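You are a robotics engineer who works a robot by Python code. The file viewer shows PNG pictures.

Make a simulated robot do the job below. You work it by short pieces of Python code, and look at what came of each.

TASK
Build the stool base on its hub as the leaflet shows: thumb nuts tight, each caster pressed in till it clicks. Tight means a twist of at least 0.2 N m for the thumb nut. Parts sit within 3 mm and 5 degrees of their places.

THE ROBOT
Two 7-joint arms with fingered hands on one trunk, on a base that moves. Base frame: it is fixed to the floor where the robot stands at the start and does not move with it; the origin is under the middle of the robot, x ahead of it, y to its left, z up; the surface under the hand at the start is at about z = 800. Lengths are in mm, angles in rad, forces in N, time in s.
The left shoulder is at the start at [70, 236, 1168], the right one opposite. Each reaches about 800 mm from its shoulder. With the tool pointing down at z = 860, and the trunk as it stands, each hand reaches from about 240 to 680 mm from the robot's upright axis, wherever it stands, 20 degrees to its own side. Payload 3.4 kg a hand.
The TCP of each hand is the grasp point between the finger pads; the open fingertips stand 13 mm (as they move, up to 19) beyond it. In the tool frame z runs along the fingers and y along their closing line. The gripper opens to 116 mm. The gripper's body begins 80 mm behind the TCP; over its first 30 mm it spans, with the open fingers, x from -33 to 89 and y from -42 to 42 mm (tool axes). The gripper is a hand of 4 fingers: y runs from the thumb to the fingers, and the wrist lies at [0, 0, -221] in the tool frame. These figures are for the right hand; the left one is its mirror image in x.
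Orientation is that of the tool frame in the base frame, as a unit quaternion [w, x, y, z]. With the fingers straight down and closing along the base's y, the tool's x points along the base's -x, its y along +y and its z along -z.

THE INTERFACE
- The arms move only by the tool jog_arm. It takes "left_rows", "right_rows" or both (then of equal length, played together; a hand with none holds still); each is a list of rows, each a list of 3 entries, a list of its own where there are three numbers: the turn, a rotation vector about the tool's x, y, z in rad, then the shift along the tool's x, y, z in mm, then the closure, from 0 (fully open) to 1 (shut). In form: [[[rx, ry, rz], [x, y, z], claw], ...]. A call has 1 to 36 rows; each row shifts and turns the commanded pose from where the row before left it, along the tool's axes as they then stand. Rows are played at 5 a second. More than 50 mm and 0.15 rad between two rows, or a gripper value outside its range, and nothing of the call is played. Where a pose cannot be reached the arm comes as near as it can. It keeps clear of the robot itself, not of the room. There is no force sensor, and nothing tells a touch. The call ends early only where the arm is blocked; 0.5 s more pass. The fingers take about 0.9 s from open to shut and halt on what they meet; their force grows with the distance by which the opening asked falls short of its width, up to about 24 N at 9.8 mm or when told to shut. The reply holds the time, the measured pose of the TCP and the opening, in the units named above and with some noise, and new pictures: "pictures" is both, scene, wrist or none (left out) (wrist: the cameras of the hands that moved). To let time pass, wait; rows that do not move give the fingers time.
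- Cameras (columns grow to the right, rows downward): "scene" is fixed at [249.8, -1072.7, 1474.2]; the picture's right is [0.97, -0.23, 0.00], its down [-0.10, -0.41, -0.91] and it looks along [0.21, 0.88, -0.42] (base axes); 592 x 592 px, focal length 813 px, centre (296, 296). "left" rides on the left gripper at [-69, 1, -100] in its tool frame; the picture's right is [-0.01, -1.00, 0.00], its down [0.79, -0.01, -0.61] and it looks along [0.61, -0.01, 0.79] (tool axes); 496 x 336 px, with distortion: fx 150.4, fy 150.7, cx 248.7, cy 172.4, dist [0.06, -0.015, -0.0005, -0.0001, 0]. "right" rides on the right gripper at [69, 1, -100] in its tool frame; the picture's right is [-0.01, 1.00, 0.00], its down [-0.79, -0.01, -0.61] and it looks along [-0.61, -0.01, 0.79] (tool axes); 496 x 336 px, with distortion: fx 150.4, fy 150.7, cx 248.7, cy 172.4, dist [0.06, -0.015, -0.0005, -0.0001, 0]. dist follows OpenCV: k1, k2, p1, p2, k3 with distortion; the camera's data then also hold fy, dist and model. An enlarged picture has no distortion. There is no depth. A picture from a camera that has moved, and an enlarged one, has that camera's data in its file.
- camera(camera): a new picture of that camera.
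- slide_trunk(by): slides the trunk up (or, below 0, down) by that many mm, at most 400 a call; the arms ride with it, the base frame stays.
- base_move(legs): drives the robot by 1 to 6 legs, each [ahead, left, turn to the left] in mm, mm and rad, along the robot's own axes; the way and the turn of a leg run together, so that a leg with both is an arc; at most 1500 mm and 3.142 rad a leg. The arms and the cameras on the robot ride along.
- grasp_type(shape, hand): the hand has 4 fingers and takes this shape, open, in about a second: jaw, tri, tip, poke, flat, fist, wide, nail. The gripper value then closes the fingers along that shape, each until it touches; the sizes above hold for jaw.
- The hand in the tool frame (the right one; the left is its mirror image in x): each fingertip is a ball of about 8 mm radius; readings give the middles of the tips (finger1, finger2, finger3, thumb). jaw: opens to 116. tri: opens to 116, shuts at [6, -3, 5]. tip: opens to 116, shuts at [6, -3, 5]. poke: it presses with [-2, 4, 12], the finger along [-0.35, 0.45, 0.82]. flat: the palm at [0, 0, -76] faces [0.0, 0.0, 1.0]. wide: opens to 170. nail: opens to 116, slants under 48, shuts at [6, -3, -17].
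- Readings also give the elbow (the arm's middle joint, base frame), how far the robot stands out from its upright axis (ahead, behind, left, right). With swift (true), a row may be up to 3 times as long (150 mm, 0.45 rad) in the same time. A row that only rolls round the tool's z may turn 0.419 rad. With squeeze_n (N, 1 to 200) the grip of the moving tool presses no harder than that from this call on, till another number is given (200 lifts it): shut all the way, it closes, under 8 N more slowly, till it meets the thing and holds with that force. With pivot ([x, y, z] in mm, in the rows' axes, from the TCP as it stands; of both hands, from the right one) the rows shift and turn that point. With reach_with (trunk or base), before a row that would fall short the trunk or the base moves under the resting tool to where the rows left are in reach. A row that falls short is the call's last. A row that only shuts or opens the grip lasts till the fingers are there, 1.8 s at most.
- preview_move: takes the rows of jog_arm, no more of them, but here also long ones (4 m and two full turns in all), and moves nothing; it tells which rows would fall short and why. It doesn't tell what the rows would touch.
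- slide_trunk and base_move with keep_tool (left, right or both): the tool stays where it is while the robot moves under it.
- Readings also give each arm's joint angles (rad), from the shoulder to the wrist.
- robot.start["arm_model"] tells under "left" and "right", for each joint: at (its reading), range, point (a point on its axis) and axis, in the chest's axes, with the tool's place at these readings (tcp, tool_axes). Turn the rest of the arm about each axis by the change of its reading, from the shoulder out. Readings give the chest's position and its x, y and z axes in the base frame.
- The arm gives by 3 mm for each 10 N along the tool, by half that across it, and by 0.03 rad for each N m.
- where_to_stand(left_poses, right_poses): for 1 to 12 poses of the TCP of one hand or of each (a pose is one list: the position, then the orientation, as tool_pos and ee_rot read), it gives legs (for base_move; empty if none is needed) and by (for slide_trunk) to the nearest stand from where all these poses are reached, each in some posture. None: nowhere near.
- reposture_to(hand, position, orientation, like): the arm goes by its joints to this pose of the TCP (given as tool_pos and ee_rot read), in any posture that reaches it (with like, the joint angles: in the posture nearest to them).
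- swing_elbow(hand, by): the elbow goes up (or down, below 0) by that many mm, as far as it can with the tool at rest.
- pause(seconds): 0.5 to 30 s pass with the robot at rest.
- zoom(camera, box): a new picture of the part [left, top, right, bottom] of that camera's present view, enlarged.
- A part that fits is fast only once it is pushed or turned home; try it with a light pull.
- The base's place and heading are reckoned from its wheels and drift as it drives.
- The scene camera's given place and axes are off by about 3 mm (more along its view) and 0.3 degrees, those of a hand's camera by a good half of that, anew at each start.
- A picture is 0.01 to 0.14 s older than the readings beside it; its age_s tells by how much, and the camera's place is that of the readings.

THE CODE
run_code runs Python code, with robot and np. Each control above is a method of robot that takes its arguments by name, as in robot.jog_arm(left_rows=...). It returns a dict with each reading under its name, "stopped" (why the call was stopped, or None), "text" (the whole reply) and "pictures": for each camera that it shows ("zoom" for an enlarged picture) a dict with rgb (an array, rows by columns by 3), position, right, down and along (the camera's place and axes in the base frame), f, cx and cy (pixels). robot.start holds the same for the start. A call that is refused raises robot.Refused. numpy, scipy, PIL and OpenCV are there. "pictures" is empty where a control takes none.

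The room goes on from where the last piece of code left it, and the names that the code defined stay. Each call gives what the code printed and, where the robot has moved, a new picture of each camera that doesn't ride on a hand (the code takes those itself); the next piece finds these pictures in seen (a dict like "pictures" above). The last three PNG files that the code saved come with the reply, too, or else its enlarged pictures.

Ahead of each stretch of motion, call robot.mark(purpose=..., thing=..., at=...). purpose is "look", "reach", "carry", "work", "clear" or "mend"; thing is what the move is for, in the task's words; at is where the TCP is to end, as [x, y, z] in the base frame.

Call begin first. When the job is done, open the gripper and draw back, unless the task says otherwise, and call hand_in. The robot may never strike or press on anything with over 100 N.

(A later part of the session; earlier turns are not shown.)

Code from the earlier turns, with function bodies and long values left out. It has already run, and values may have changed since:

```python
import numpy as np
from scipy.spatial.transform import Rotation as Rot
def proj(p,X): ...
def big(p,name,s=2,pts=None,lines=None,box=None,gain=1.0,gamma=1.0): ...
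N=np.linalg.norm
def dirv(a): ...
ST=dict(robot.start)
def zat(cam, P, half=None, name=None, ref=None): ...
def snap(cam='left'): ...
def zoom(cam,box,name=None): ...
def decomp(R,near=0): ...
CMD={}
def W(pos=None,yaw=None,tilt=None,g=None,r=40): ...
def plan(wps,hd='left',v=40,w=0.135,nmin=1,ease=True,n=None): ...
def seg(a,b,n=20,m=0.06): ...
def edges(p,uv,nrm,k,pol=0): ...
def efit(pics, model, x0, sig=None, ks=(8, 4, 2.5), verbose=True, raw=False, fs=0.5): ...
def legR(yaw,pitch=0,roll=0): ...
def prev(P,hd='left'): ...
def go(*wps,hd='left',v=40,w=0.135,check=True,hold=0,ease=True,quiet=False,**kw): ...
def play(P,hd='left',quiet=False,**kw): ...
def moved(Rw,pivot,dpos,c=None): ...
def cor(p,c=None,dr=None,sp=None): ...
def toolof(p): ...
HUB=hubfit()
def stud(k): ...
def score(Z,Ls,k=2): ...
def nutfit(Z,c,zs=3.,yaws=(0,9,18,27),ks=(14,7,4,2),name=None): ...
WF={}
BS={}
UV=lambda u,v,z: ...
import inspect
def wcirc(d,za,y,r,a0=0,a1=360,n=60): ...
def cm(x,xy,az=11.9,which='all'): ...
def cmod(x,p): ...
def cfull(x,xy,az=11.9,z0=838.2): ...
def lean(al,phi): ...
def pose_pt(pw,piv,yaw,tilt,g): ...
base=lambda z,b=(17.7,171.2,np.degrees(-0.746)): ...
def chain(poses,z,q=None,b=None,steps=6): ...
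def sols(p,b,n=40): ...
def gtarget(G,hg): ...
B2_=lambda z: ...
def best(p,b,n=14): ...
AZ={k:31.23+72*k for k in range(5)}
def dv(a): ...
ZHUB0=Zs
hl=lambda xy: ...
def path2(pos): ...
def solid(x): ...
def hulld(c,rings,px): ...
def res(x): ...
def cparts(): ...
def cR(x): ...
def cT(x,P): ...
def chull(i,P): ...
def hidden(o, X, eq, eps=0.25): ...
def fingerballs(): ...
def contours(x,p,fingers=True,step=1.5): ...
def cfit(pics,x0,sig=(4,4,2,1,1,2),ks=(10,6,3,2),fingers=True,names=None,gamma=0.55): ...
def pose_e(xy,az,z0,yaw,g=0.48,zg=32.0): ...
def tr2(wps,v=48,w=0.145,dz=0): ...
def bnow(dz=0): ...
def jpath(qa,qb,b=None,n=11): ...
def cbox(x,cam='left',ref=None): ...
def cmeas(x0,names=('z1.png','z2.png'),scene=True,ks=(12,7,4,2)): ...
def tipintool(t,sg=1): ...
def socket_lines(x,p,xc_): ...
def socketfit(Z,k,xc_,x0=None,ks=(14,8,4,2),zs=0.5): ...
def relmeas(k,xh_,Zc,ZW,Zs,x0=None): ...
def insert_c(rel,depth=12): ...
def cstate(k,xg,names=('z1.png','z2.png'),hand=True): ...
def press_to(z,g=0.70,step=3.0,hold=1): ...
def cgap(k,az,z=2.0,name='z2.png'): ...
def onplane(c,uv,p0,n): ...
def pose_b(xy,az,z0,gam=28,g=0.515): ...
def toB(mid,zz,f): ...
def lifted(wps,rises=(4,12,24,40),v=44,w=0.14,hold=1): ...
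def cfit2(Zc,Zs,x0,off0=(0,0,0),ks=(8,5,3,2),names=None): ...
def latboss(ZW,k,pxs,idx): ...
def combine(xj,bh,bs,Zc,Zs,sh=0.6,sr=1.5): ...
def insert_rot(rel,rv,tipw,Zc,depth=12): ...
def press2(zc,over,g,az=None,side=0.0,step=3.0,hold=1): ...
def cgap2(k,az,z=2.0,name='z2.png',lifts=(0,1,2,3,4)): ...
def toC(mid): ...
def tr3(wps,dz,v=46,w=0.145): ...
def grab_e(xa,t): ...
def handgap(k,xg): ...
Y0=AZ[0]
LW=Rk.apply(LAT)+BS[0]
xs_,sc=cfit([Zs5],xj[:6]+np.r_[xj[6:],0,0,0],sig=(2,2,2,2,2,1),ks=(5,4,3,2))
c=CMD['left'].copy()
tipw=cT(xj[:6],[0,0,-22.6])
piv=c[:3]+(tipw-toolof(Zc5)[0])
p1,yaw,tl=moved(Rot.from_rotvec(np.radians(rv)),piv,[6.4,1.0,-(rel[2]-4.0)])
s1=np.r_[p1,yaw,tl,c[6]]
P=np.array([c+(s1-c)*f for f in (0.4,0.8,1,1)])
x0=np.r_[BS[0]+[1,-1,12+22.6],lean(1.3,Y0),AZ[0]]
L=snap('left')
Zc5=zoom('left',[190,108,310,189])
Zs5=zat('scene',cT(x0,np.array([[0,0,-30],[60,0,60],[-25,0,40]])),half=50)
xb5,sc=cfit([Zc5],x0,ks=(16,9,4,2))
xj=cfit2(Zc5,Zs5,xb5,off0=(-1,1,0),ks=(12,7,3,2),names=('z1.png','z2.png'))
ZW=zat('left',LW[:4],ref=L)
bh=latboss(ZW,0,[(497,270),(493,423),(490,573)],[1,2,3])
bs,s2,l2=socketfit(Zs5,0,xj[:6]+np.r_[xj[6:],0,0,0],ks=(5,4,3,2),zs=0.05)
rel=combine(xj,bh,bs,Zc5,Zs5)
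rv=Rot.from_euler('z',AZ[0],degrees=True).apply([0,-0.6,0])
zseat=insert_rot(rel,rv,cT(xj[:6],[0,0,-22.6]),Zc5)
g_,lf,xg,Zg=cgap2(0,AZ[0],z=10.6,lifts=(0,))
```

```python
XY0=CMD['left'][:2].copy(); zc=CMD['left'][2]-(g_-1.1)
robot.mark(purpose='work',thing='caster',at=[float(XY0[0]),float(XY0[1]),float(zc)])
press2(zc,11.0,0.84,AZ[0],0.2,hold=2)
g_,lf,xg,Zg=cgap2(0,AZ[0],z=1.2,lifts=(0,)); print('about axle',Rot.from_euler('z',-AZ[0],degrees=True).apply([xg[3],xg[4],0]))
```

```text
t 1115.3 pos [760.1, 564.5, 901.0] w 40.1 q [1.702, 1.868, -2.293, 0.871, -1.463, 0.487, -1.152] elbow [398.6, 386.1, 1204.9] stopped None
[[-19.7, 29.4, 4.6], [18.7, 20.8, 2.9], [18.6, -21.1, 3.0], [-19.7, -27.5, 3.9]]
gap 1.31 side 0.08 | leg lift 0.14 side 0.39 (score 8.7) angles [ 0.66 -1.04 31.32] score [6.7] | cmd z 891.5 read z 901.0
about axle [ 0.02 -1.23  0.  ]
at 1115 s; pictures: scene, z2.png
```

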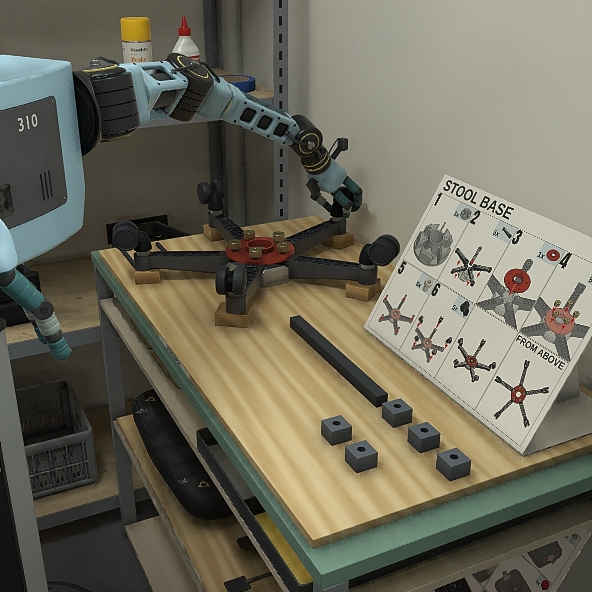

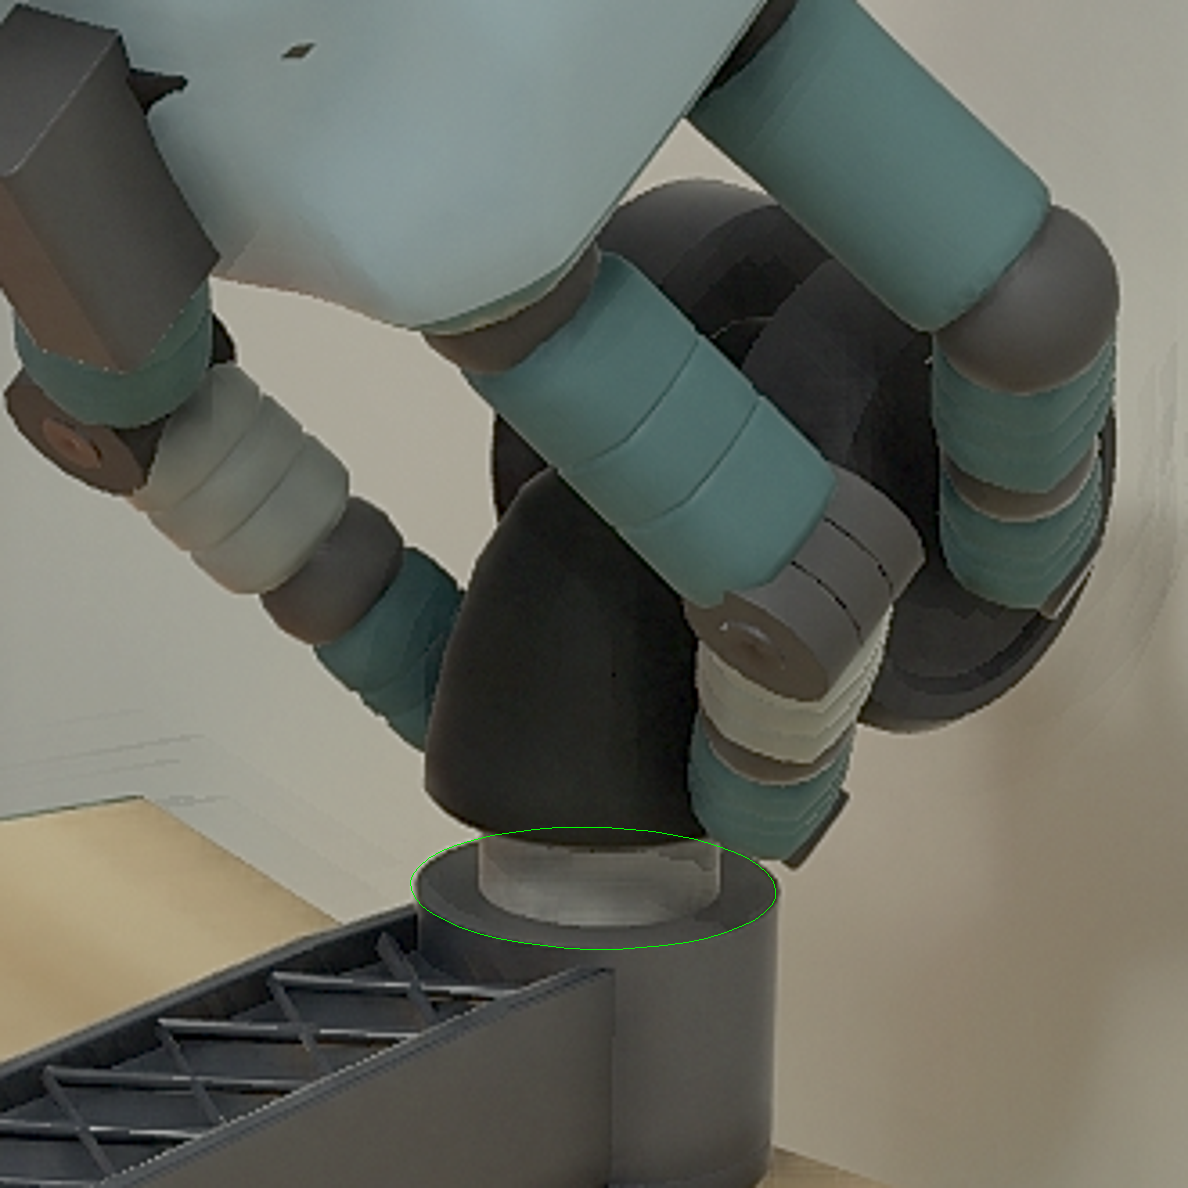

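```python
press2(zc-0.8,-7.0,0.84,AZ[0],0.2,step=4.0)
g_,lf,xg,Zg=cgap2(0,AZ[0],z=1.2); print('about axle',Rot.from_euler('z',-AZ[0],degrees=True).apply([xg[3],xg[4],0]))
```

```text
t 1116.9 pos [758.6, 564.1, 903.0] w 40.2 q [1.623, 1.906, -2.185, 0.941, -1.536, 0.517, -1.098] elbow [390.7, 388.7, 1212.6] stopped None
[[-19.7, 29.4, 4.6], [18.7, 20.8, 2.9], [18.6, -21.1, 3.0], [-18.6, -28.1, 4.1]]
gap 1.27 side 0.03 | leg lift 0.74 side 0.19 (score 8.7) angles [ 0.59 -0.97 31.68] score [7.3] | cmd z 908.7 read z 903.0
about axle [-0.   -1.14  0.  ]
at 1117 s; pictures: scene, z2.png
```

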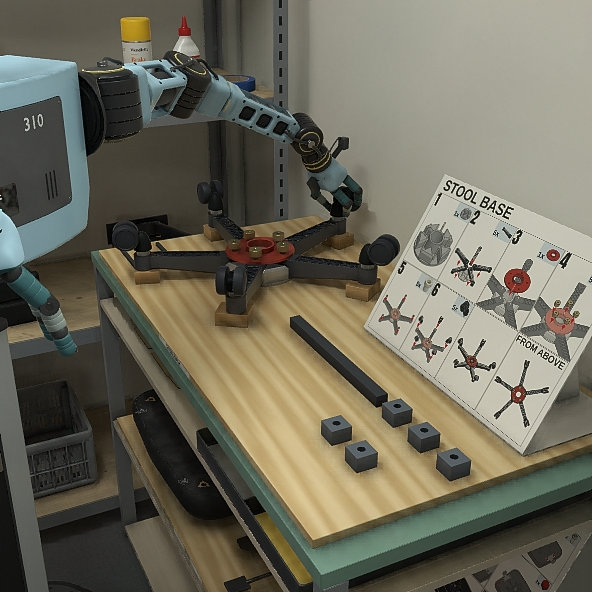

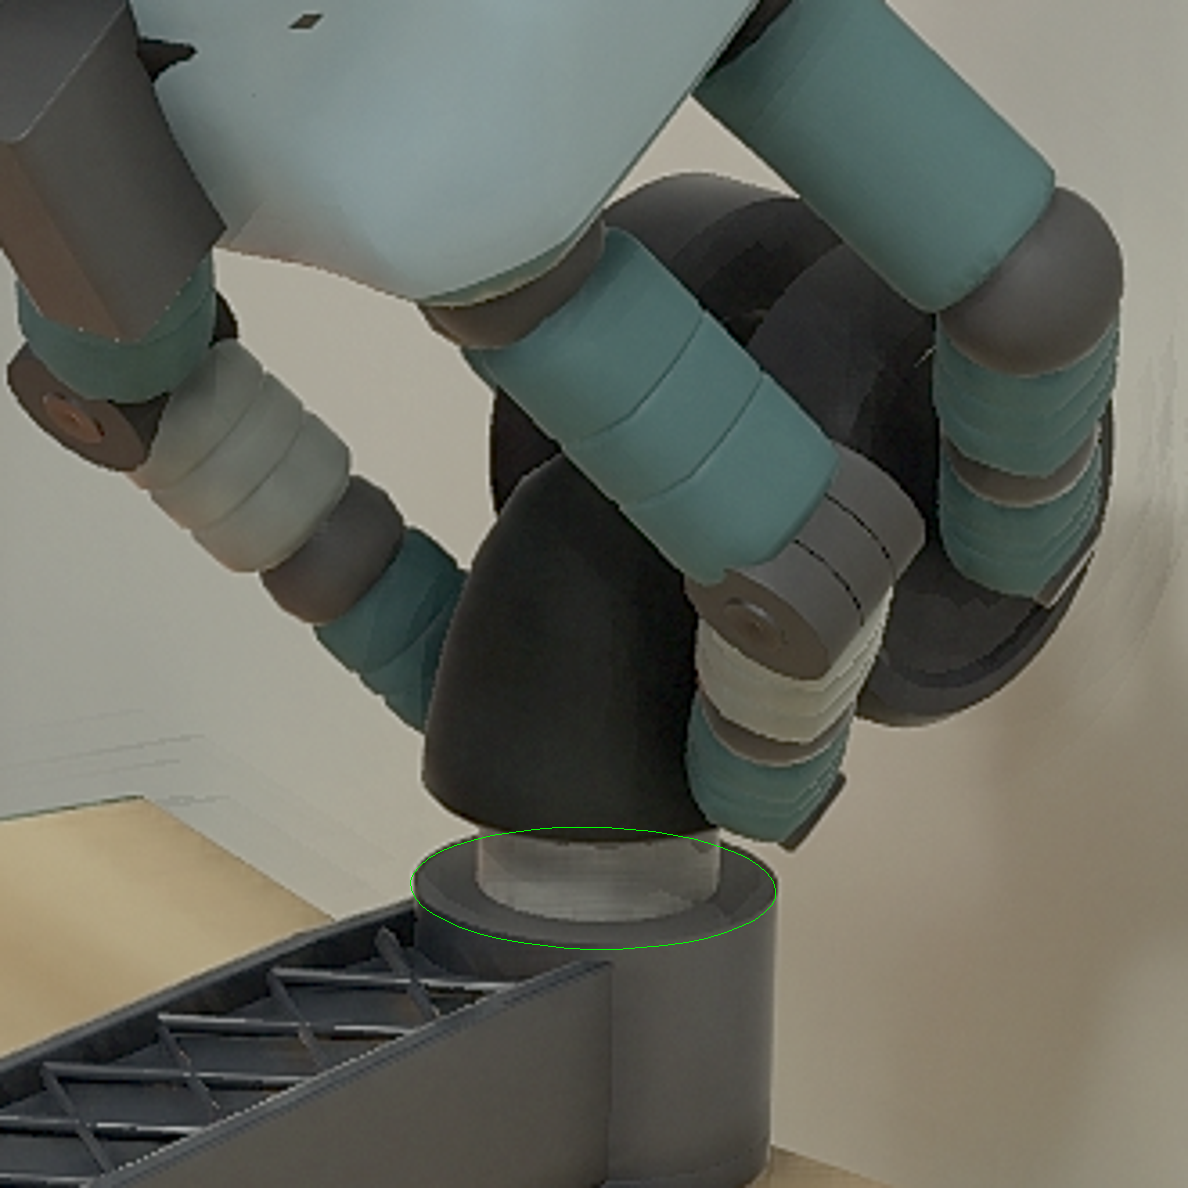

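```python
robot.mark(purpose='clear',thing='caster',at=[float(x) for x in np.r_[XY0,950]-60*dv(AZ[0])])
c=CMD['left'].copy(); play(np.array([np.r_[XY0-0.5*dv(AZ[0])[:2],z,c[3:6],g] for z,g in ((905.5,0.84),(903.0,0.84),(903.0,0.84),(903.0,0.51))]))
g_,lf,xg,Zg=cgap2(0,AZ[0],z=1.2,lifts=(0,),name=None); print('about axle',Rot.from_euler('z',-AZ[0],degrees=True).apply([xg[3],xg[4],0]),ST['left_fingertips'])
ZHUB1=zoom('scene',[208,205,308,305]); big(ZHUB1,'z1.png',3,box=(90,120,530,380)); big(ZHUB0,'z2.png',3,box=(90,120,530,380))
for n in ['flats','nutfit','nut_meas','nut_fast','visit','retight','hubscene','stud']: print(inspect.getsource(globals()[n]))
```

```text
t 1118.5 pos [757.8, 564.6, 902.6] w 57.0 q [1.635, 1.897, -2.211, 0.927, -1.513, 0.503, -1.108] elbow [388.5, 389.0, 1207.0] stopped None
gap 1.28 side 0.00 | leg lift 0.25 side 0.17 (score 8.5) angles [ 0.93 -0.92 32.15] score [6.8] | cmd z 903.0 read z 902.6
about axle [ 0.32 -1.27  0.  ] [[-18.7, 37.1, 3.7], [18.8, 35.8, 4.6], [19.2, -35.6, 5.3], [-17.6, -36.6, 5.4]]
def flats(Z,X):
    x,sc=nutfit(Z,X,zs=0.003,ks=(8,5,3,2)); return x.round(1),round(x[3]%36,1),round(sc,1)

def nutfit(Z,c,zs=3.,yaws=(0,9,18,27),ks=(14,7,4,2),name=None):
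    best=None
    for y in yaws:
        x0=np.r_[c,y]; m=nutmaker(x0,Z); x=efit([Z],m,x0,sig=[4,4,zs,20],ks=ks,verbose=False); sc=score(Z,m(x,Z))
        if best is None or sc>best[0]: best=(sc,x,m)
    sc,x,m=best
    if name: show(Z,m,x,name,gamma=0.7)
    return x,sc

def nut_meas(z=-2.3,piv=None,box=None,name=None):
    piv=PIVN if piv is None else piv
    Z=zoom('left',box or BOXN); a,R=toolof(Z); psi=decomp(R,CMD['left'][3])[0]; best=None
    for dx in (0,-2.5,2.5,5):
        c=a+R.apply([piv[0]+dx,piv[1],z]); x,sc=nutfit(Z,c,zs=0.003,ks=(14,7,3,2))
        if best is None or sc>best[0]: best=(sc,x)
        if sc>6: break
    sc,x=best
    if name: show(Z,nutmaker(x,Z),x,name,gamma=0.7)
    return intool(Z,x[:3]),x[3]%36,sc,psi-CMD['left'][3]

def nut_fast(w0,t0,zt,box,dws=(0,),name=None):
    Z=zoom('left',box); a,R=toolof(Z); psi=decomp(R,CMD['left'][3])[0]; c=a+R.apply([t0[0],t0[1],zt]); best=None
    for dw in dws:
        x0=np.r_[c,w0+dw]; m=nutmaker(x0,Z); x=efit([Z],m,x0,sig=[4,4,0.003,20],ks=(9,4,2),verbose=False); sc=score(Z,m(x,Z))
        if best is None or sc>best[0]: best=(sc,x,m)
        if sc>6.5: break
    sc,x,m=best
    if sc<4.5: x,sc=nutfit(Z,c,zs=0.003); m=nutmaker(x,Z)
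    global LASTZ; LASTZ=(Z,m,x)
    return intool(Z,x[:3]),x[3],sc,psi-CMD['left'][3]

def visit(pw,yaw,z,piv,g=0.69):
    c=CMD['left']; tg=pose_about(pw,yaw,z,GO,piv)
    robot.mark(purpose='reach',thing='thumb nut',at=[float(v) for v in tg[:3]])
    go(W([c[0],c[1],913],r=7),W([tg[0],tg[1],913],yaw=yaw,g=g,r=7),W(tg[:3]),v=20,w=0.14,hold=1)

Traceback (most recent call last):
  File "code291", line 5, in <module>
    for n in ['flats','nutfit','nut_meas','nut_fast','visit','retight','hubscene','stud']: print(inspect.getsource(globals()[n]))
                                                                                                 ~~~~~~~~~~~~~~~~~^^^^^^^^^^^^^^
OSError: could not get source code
at 1118 s; pictures: scene, z1.png, z2.png
```

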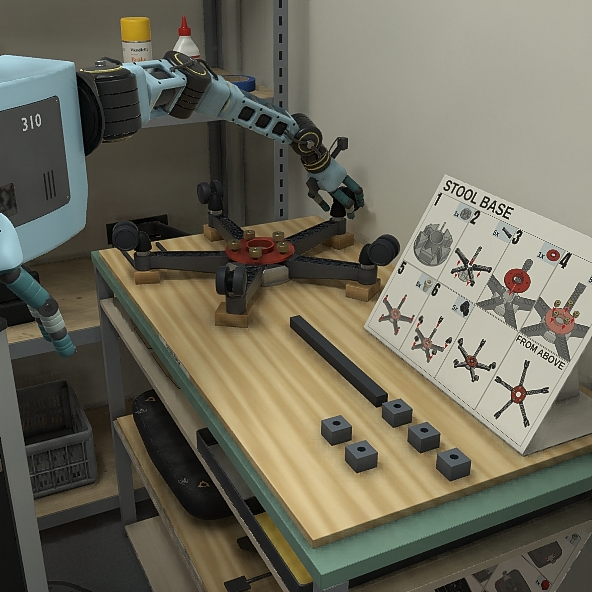

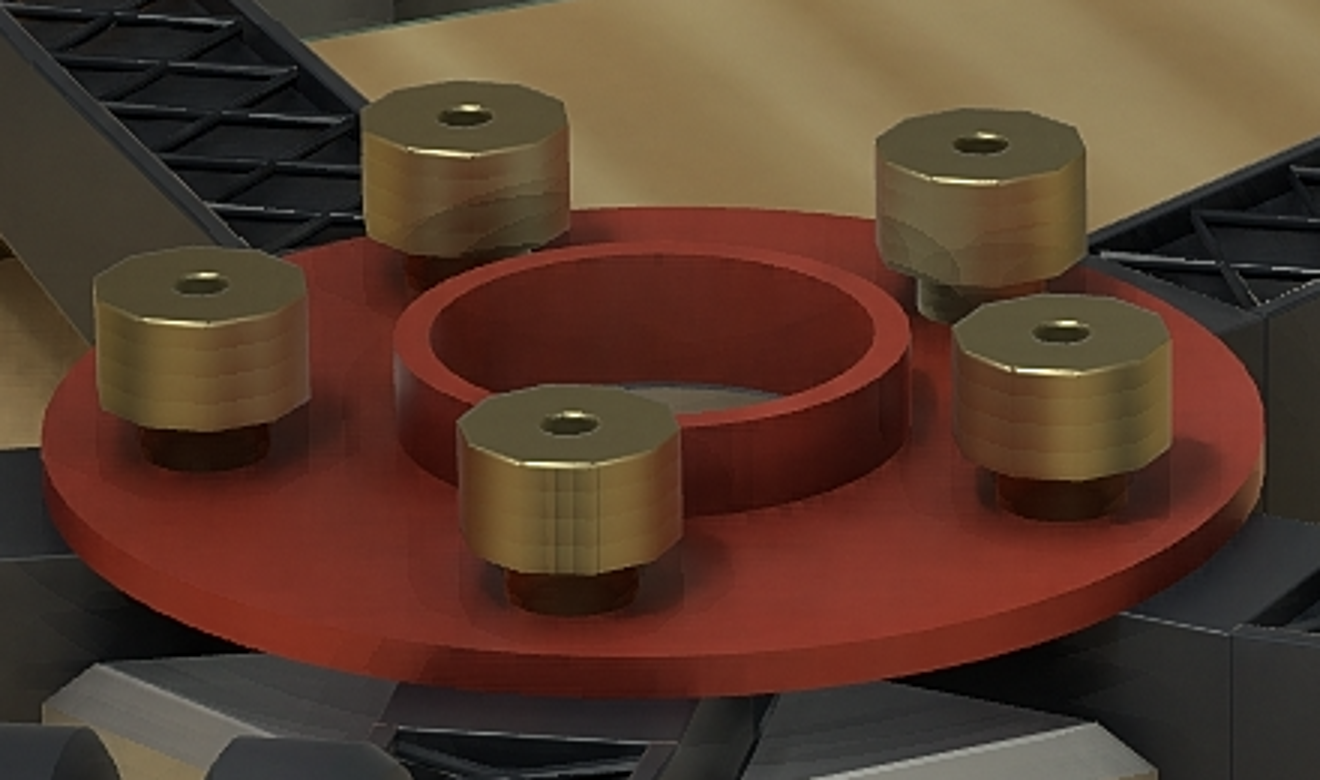

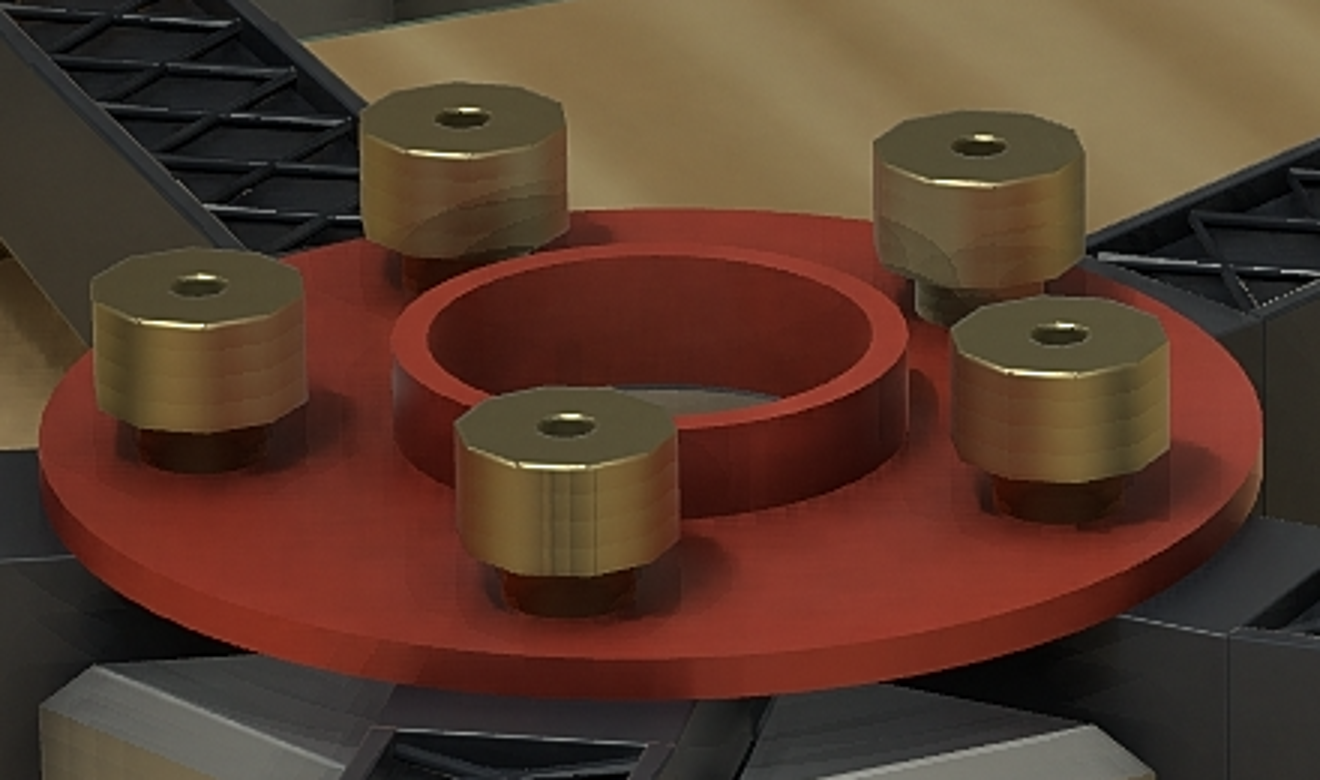

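```python
print(WF,HUB)
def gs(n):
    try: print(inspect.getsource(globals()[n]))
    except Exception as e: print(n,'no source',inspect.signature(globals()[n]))
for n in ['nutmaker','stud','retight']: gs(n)
for nm,Z in (('before',ZHUB0),('after',ZHUB1)):
    out=[]
    for k in range(5):
        X=np.r_[stud(k)[:2],885.6]; x,sc=nutfit(Z,X,zs=0.003,ks=(4,3,2,1.5)); out.append((k,round(x[3]%36,1),round(sc,1)))
    print(nm,out)
```

```text
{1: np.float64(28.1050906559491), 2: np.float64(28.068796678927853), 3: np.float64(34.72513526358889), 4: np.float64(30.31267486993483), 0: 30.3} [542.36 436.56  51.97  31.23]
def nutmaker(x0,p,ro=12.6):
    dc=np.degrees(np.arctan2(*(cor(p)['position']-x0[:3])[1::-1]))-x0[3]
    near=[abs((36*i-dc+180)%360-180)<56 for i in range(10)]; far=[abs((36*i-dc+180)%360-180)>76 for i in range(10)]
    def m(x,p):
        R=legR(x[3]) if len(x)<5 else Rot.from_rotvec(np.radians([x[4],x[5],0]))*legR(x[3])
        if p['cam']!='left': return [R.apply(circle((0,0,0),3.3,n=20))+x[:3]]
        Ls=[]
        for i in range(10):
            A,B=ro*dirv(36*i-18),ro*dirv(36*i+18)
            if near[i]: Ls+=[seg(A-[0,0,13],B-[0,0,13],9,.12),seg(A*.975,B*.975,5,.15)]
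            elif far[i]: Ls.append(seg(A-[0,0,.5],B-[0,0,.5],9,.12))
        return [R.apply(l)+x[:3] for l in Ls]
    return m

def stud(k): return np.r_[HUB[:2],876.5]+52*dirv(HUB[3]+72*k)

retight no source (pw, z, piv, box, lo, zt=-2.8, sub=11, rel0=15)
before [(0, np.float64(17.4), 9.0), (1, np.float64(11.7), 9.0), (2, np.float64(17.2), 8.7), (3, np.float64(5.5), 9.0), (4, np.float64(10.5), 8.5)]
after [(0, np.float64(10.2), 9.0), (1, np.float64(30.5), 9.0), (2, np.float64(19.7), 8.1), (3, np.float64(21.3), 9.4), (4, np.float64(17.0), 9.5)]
at 1118 s; pictures: none, as the robot has not moved
```

```python
def nutscene(Z,X,name=None):
    best=None
    for y in (0,6,12,18,24,30):
        dc=np.degrees(np.arctan2(*(cor(Z)['position']-X)[1::-1]))-y
        ang=[abs((36*i-dc+180)%360-180) for i in range(10)]
        def m(x,p):
            R=legR(x[3]); Ls=[]
            for i in range(10):
                A,B=x[4]*dirv(36*i-18),x[4]*dirv(36*i+18)
                if ang[i]<70: Ls.append(seg(A-[0,0,x[5]],B-[0,0,x[5]],7,.12))
                elif ang[i]>105: Ls.append(seg(A-[0,0,.4],B-[0,0,.4],7,.12))
            return [R.apply(l)+x[:3] for l in Ls]
        x=efit([Z],m,np.r_[X,y,12.6,13],sig=[2,2,0.05,20,0.1,0.3],ks=(3,2,1.5),verbose=False); sc=score(Z,m(x,Z))
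        c=cor(Z); r=[]
        for Ln in m(x,Z):
            uv=proj(c,Ln); d=np.gradient(uv,axis=0); d/=N(d,axis=1,keepdims=True); t,ok,b=edges(Z,uv,np.c_[d[:,1],-d[:,0]],1.5); r+=list(np.minimum(np.abs(t),1))
        e=np.mean(r)
        if best is None or e<best[0]: best=(e,x,m(x,Z))
    return best
for nm,Z in (('before',ZHUB0),('after',ZHUB1),('after2',zoom('scene',[209,204,308,303]))):
    out=[];Ls=[]
    for k in range(5):
        e,x,l=nutscene(Z,np.r_[stud(k)[:2],885.6]); out.append((k,float(round(x[3]%36,1)),float(round(e,2)))); Ls+=l
    print(nm,out)
big(cor(Z),'z1.png',3,box=(90,120,530,380),lines=Ls)
```

```text
before [(0, 32.2, 0.15), (1, 28.8, 0.25), (2, 28.7, 0.15), (3, 34.2, 0.22), (4, 31.3, 0.13)]
after [(0, 31.8, 0.14), (1, 28.2, 0.24), (2, 29.4, 0.15), (3, 34.1, 0.21), (4, 31.6, 0.13)]
after2 [(0, 31.8, 0.16), (1, 28.9, 0.22), (2, 29.9, 0.13), (3, 34.3, 0.21), (4, 30.7, 0.14)]
at 1118 s; pictures: z1.png
```

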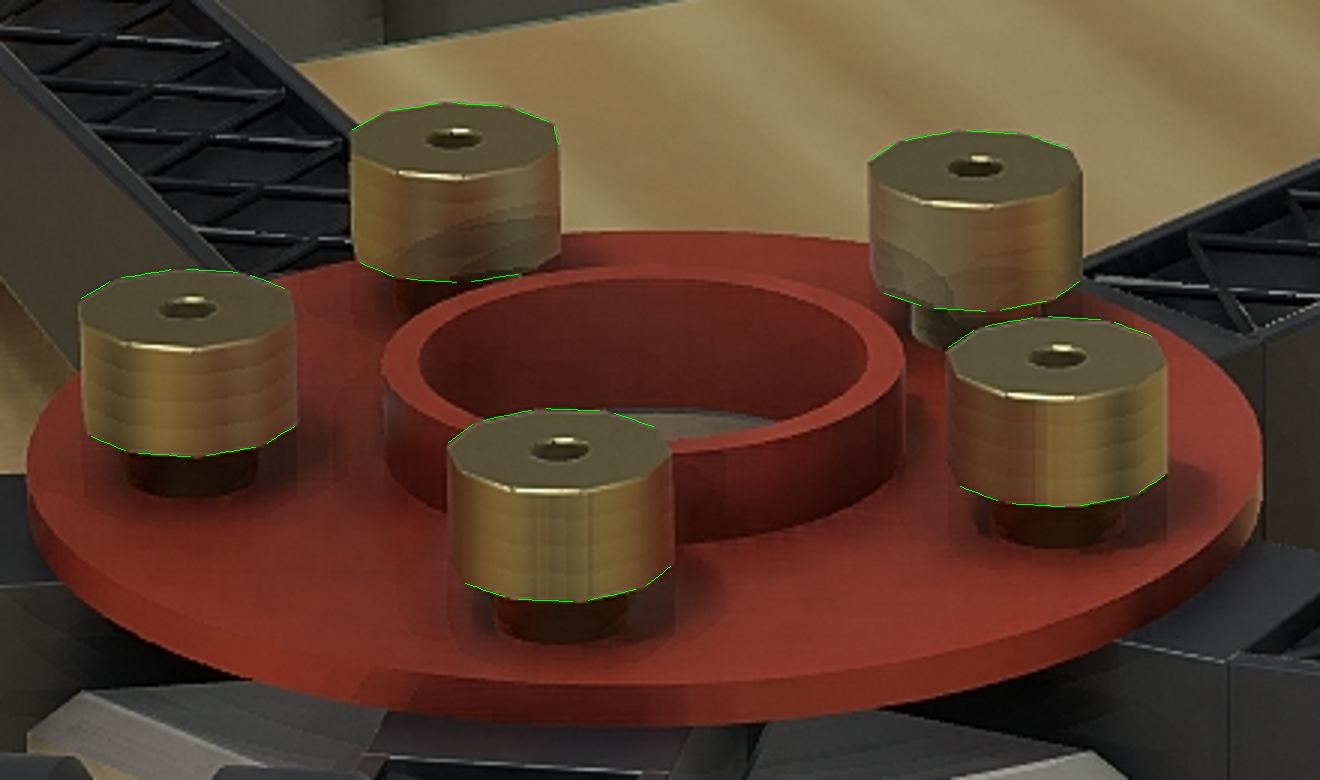

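```python
print(CMD)
print(AZ)
print(UV(600,230,1040), UV(0,0,0), UV(100,0,0))
```

```text
{'left': array([761.3 , 563.82, 903.  ,  31.17,  19.02, -31.03,   0.51]), 'right': array([ 119.65, -399.64, 1125.59,  -69.82,   -0.06,   -0.12,    0.  ])}
{0: 31.23, 1: 103.23, 2: 175.23, 3: 247.23, 4: 319.23}
[ 532.26  360.01 1040.  ] [0. 0. 0.] [97.4  22.67  0.  ]
at 1118 s; pictures: none, as the robot has not moved
```

```python
c=CMD['left'].copy()
wps=[W(c[:3]+np.array([0,0,48])-50*np.r_[dv(AZ[0])[:2],0],r=30), W(UV(560,280,1060),yaw=31,tilt=lean(20,31))]
P=plan(wps,'left',90,0.2,ease=True)
print(len(P)); print(np.round(P,1))
print(prev(P,'left'))
s=robot.camera(camera='scene')
from PIL import Image
Image.fromarray(s['pictures']['scene']['rgb']).resize((1184,1184)).save('s.png')
l=robot.camera(camera='left')
Image.fromarray(l['pictures']['left']['rgb']).resize((992,672)).save('l.png')
print(l['text'][:1500])
```

```text
6
[[ 736.9  549.   930.4   31.2   19.   -31.     0.5]
 [ 678.5  514.5  969.5   31.1   17.5  -28.7    0.5]
 [ 615.1  477.4  998.7   31.1   15.2  -25.     0.5]
 [ 551.7  440.4 1027.9   31.1   12.9  -21.2    0.5]
 [ 504.1  412.6 1049.8   31.    11.1  -18.4    0.5]
 [ 482.   399.6 1060.    31.    10.3  -17.1    0.5]]
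left hand would fall short: row 4, 5, 6 (row 4: joint 2 at its end (1 is at the shoulder); short by 57.0 mm and 0.052 rad; another posture of the arm reaches the last pose; with reach_with the robot looks for a place from which the rows are in reach)
taken
at 1118 s; pictures: scene, s.png, l.png
```

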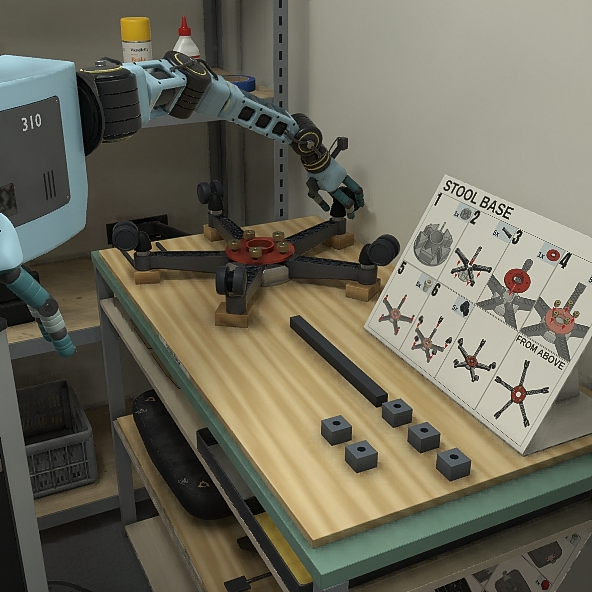

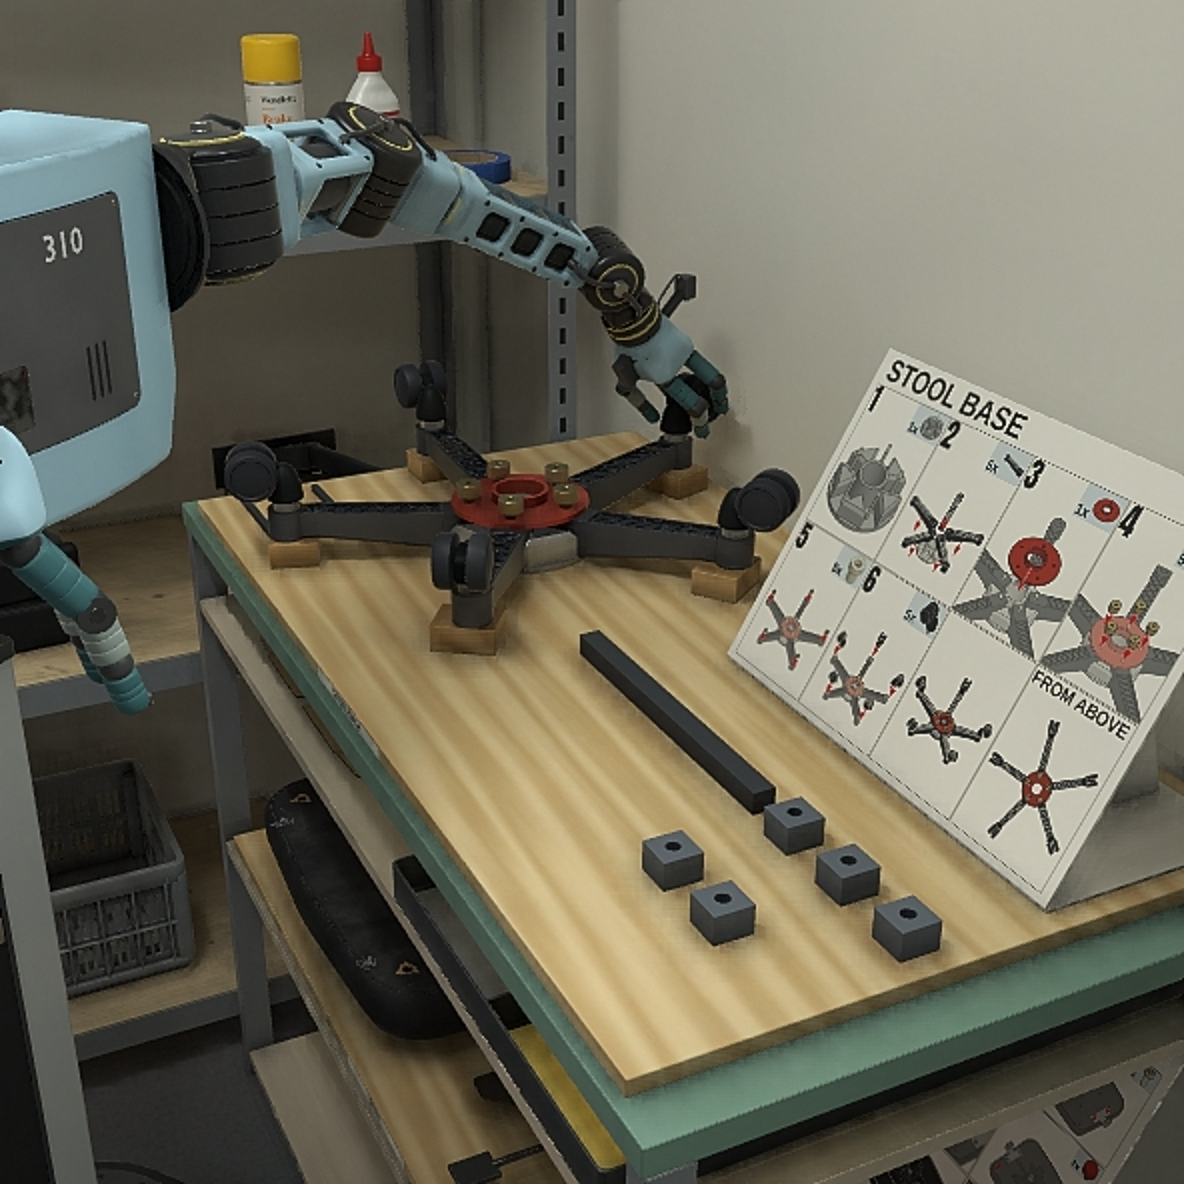

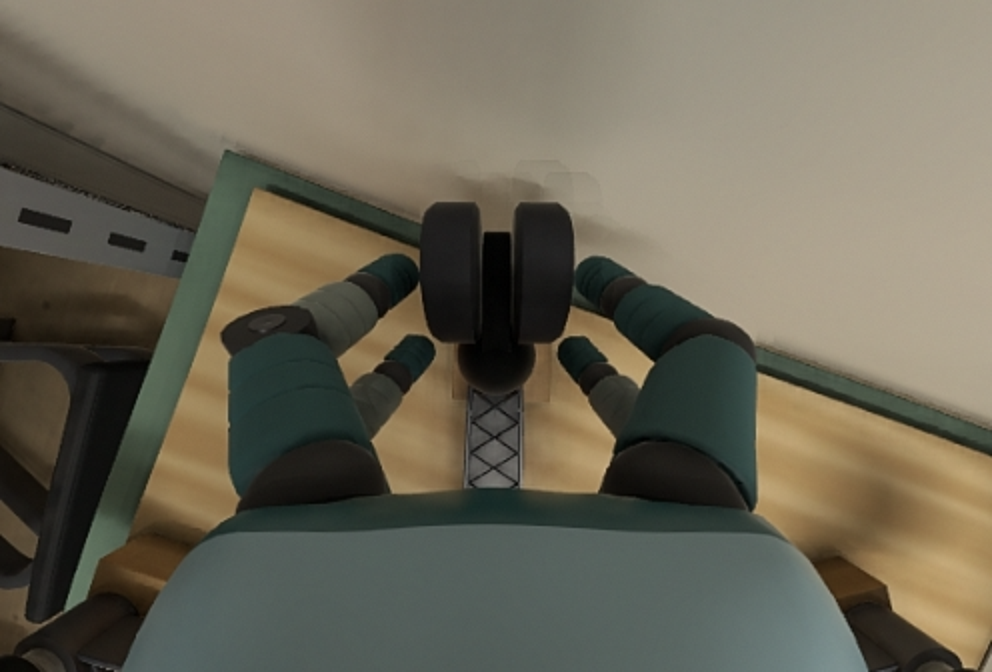

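```python
d0=np.r_[dv(AZ[0])[:2],0]
cands={}
for back,up,al in [(110,130,30),(130,130,25),(150,140,20),(120,150,25),(160,150,25),(100,160,30),(180,150,15)]:
    wps=[W(c[:3]+np.array([0,0,48])-40*d0,r=30), W(c[:3]+np.array([0,0,up])-back*d0,yaw=31,tilt=lean(al,31))]
    P=plan(wps,'left',36,0.12,ease=True)
    cands[(back,up,al)]=wps
    print(back,up,al,len(P),np.round(P[-1],0),prev(P,'left')[:200])
```

```text
110 130 30 7 [ 667.  507. 1033.   31.   15.  -26.    1.] every row is in reach
130 130 25 7 [ 650.  496. 1033.   31.   13.  -21.    1.] every row is in reach
150 140 20 8 [ 633.  486. 1043.   31.   10.  -17.    1.] every row is in reach
120 150 25 7 [ 659.  502. 1053.   31.   13.  -21.    1.] every row is in reach
160 150 25 8 [ 624.  481. 1053.   31.   13.  -21.    1.] every row is in reach
100 160 30 7 [ 676.  512. 1063.   31.   15.  -26.    1.] every row is in reach
180 150 15 9 [ 607.  470. 1053.   31.    8.  -13.    1.] every row is in reach
at 1118 s; pictures: scene
```

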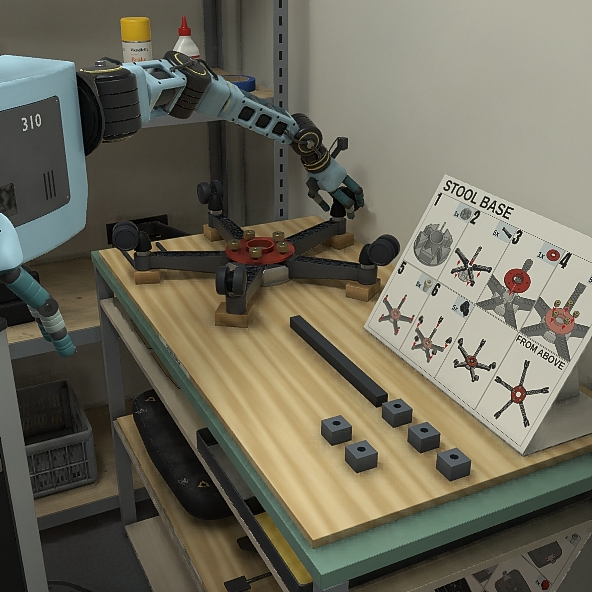

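```python
end=c[:3]+np.array([0,0,150])-160*d0
robot.mark(purpose='clear',thing='caster',at=[float(x) for x in end])
r=go(W(c[:3]+np.array([0,0,48])-40*d0,g=c[6],r=30), W(end,yaw=31,tilt=lean(25,31),g=0.0),v=36,w=0.12)
print(r['text'][:900] if isinstance(r,dict) else r)
l=robot.camera(camera='left')
Image.fromarray(l['pictures']['left']['rgb']).resize((992,672),Image.LANCZOS).save('l.png')
z=robot.zoom(camera='scene',box=[100,90,420,410])
Image.fromarray(z['pictures']['zoom']['rgb']).resize((1184,1184),Image.LANCZOS).save('z.png')
```

```text
t 1120.6 pos [620.7, 481.0, 1052.2] w 115.8 q [1.258, 2.519, -1.485, 1.813, -1.616, 1.056, -0.899] elbow [238.4, 414.5, 1295.1] stopped None
t: 1120.6
left_tool_pos: [620.7, 481.0, 1052.2]
left_ee_rot: [0.21, -0.265, 0.939, 0.057]
left_grip_width: 115.8
left_shape: tip
left_fingertips: [[-18.9, 66.5, 5.8], [19.2, 66.3, 4.9], [18.8, -66.7, 4.2], [-19.7, -67.4, 4.8]]
left_joint angles: [1.258, 2.519, -1.485, 1.813, -1.616, 1.056, -0.899]
left_elbow: [238.4, 414.5, 1295.1]
right_tool_pos: [120.6, -399.5, 1125.4]
right_ee_rot: [0.0, 0.572, 0.82, 0.0]
right_grip_width: 115.8
right_shape: jaw
right_fingertips: [[18.8, 65.8, 4.7], [-19.4, 66.7, 5.3], [-18.7, -65.9, 4.5], [18.8, -66.4, 6.1]]
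right_joint angles: [1.822, 1.309, -1.4, 2.279, 1.897, -1.836, -0.077]
right_elbow: [-169.5, -450.6, 1256.3]
left joints allow a turn about the tool's z of: [2.094, -3.84]
trunk travel left (down, up): [-737.0, 203.0]
robot x, y, heading: [43.4, 18.8, -0.739]
stands out: [398.0, 263.0, 776.0, 558.0]
chest position: [46.3, 21.1, 1229.5]
chest axes
at 1121 s; pictures: scene, l.png, z.png
```

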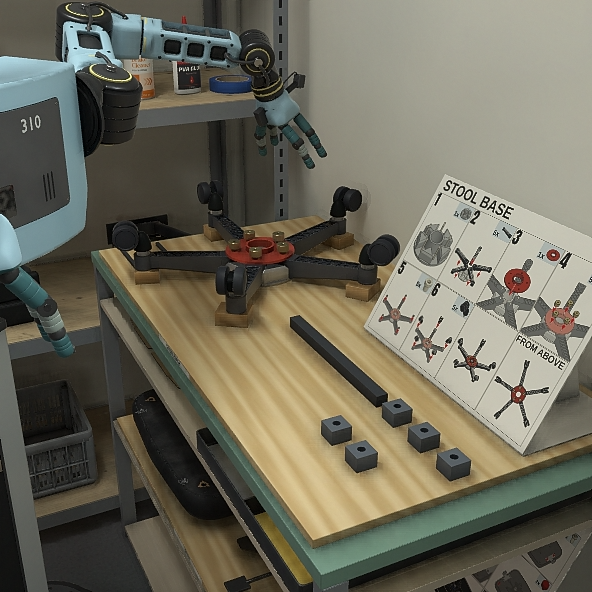

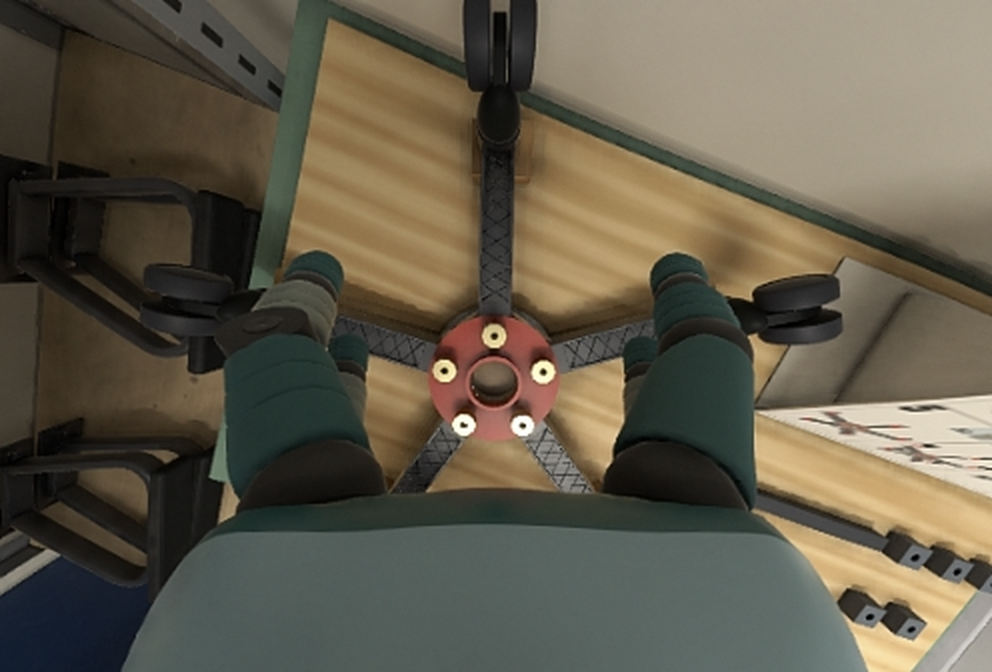

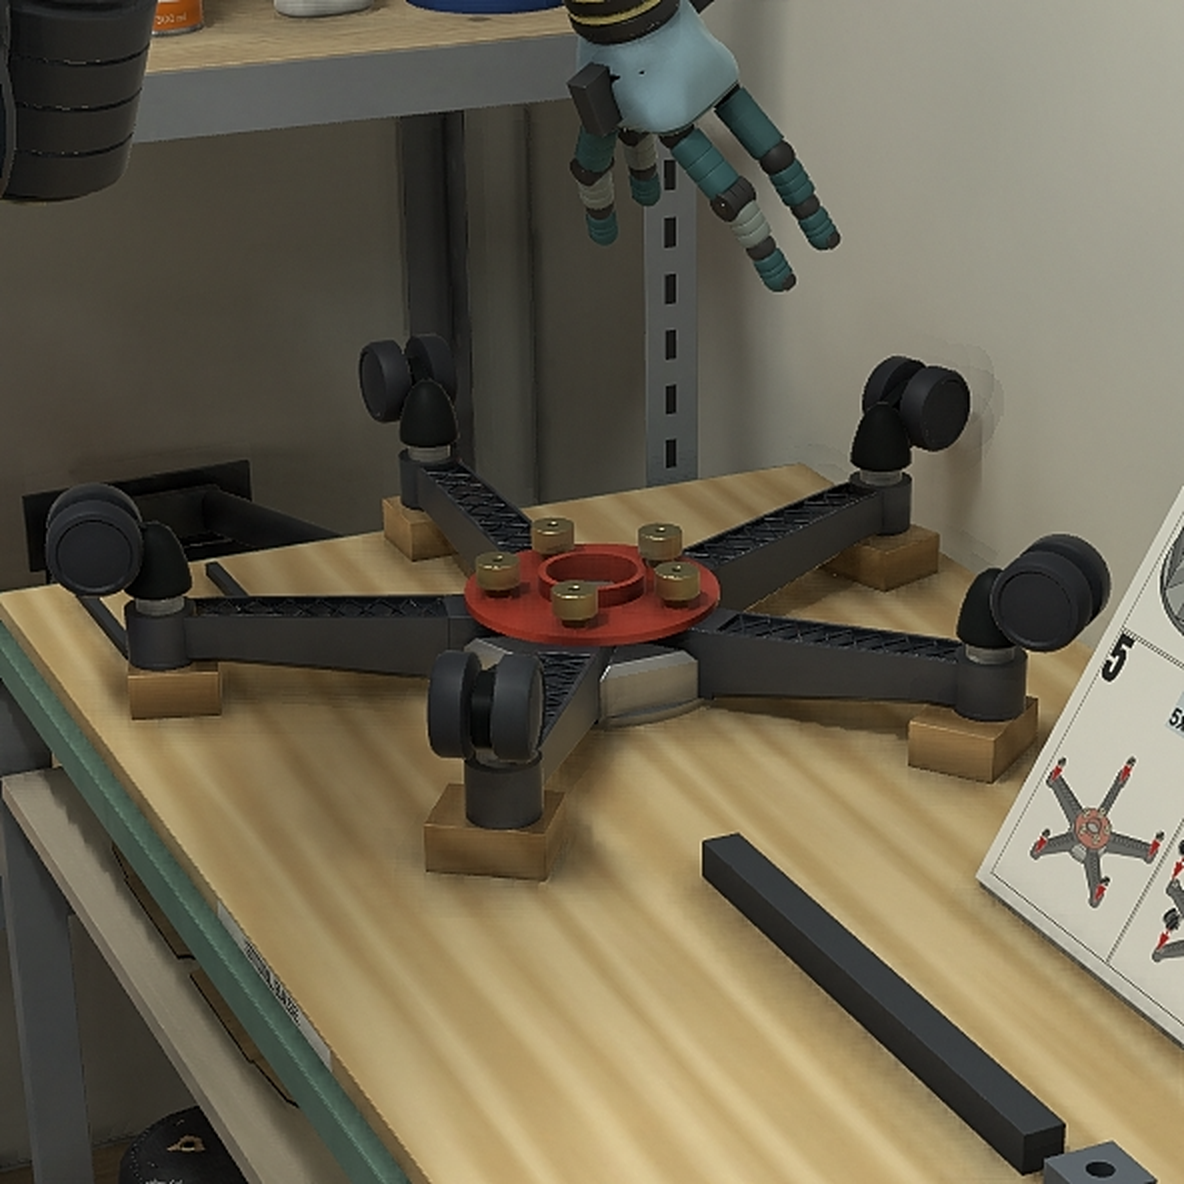

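```python
boxes=[(305,175,375,245),(180,170,250,240),(105,210,175,280),(198,255,268,325),(340,228,410,298),(222,215,297,290)]
im=Image.new('RGB',(1500,1000))
for i,b in enumerate(boxes):
    z=robot.zoom(camera='scene',box=list(b))['pictures']['zoom']['rgb']
    a=(255*(z/255.)**0.7).astype(np.uint8)
    im.paste(Image.fromarray(a).resize((500,500),Image.LANCZOS),((i%3)*500,(i//3)*500))
im.save('seats.png')
z=robot.zoom(camera='scene',box=[350,190,592,432])['pictures']['zoom']['rgb']
Image.fromarray(z).resize((1100,1100),Image.LANCZOS).save('leaf.png')
```

```text
at 1121 s; pictures: seats.png, leaf.png
```

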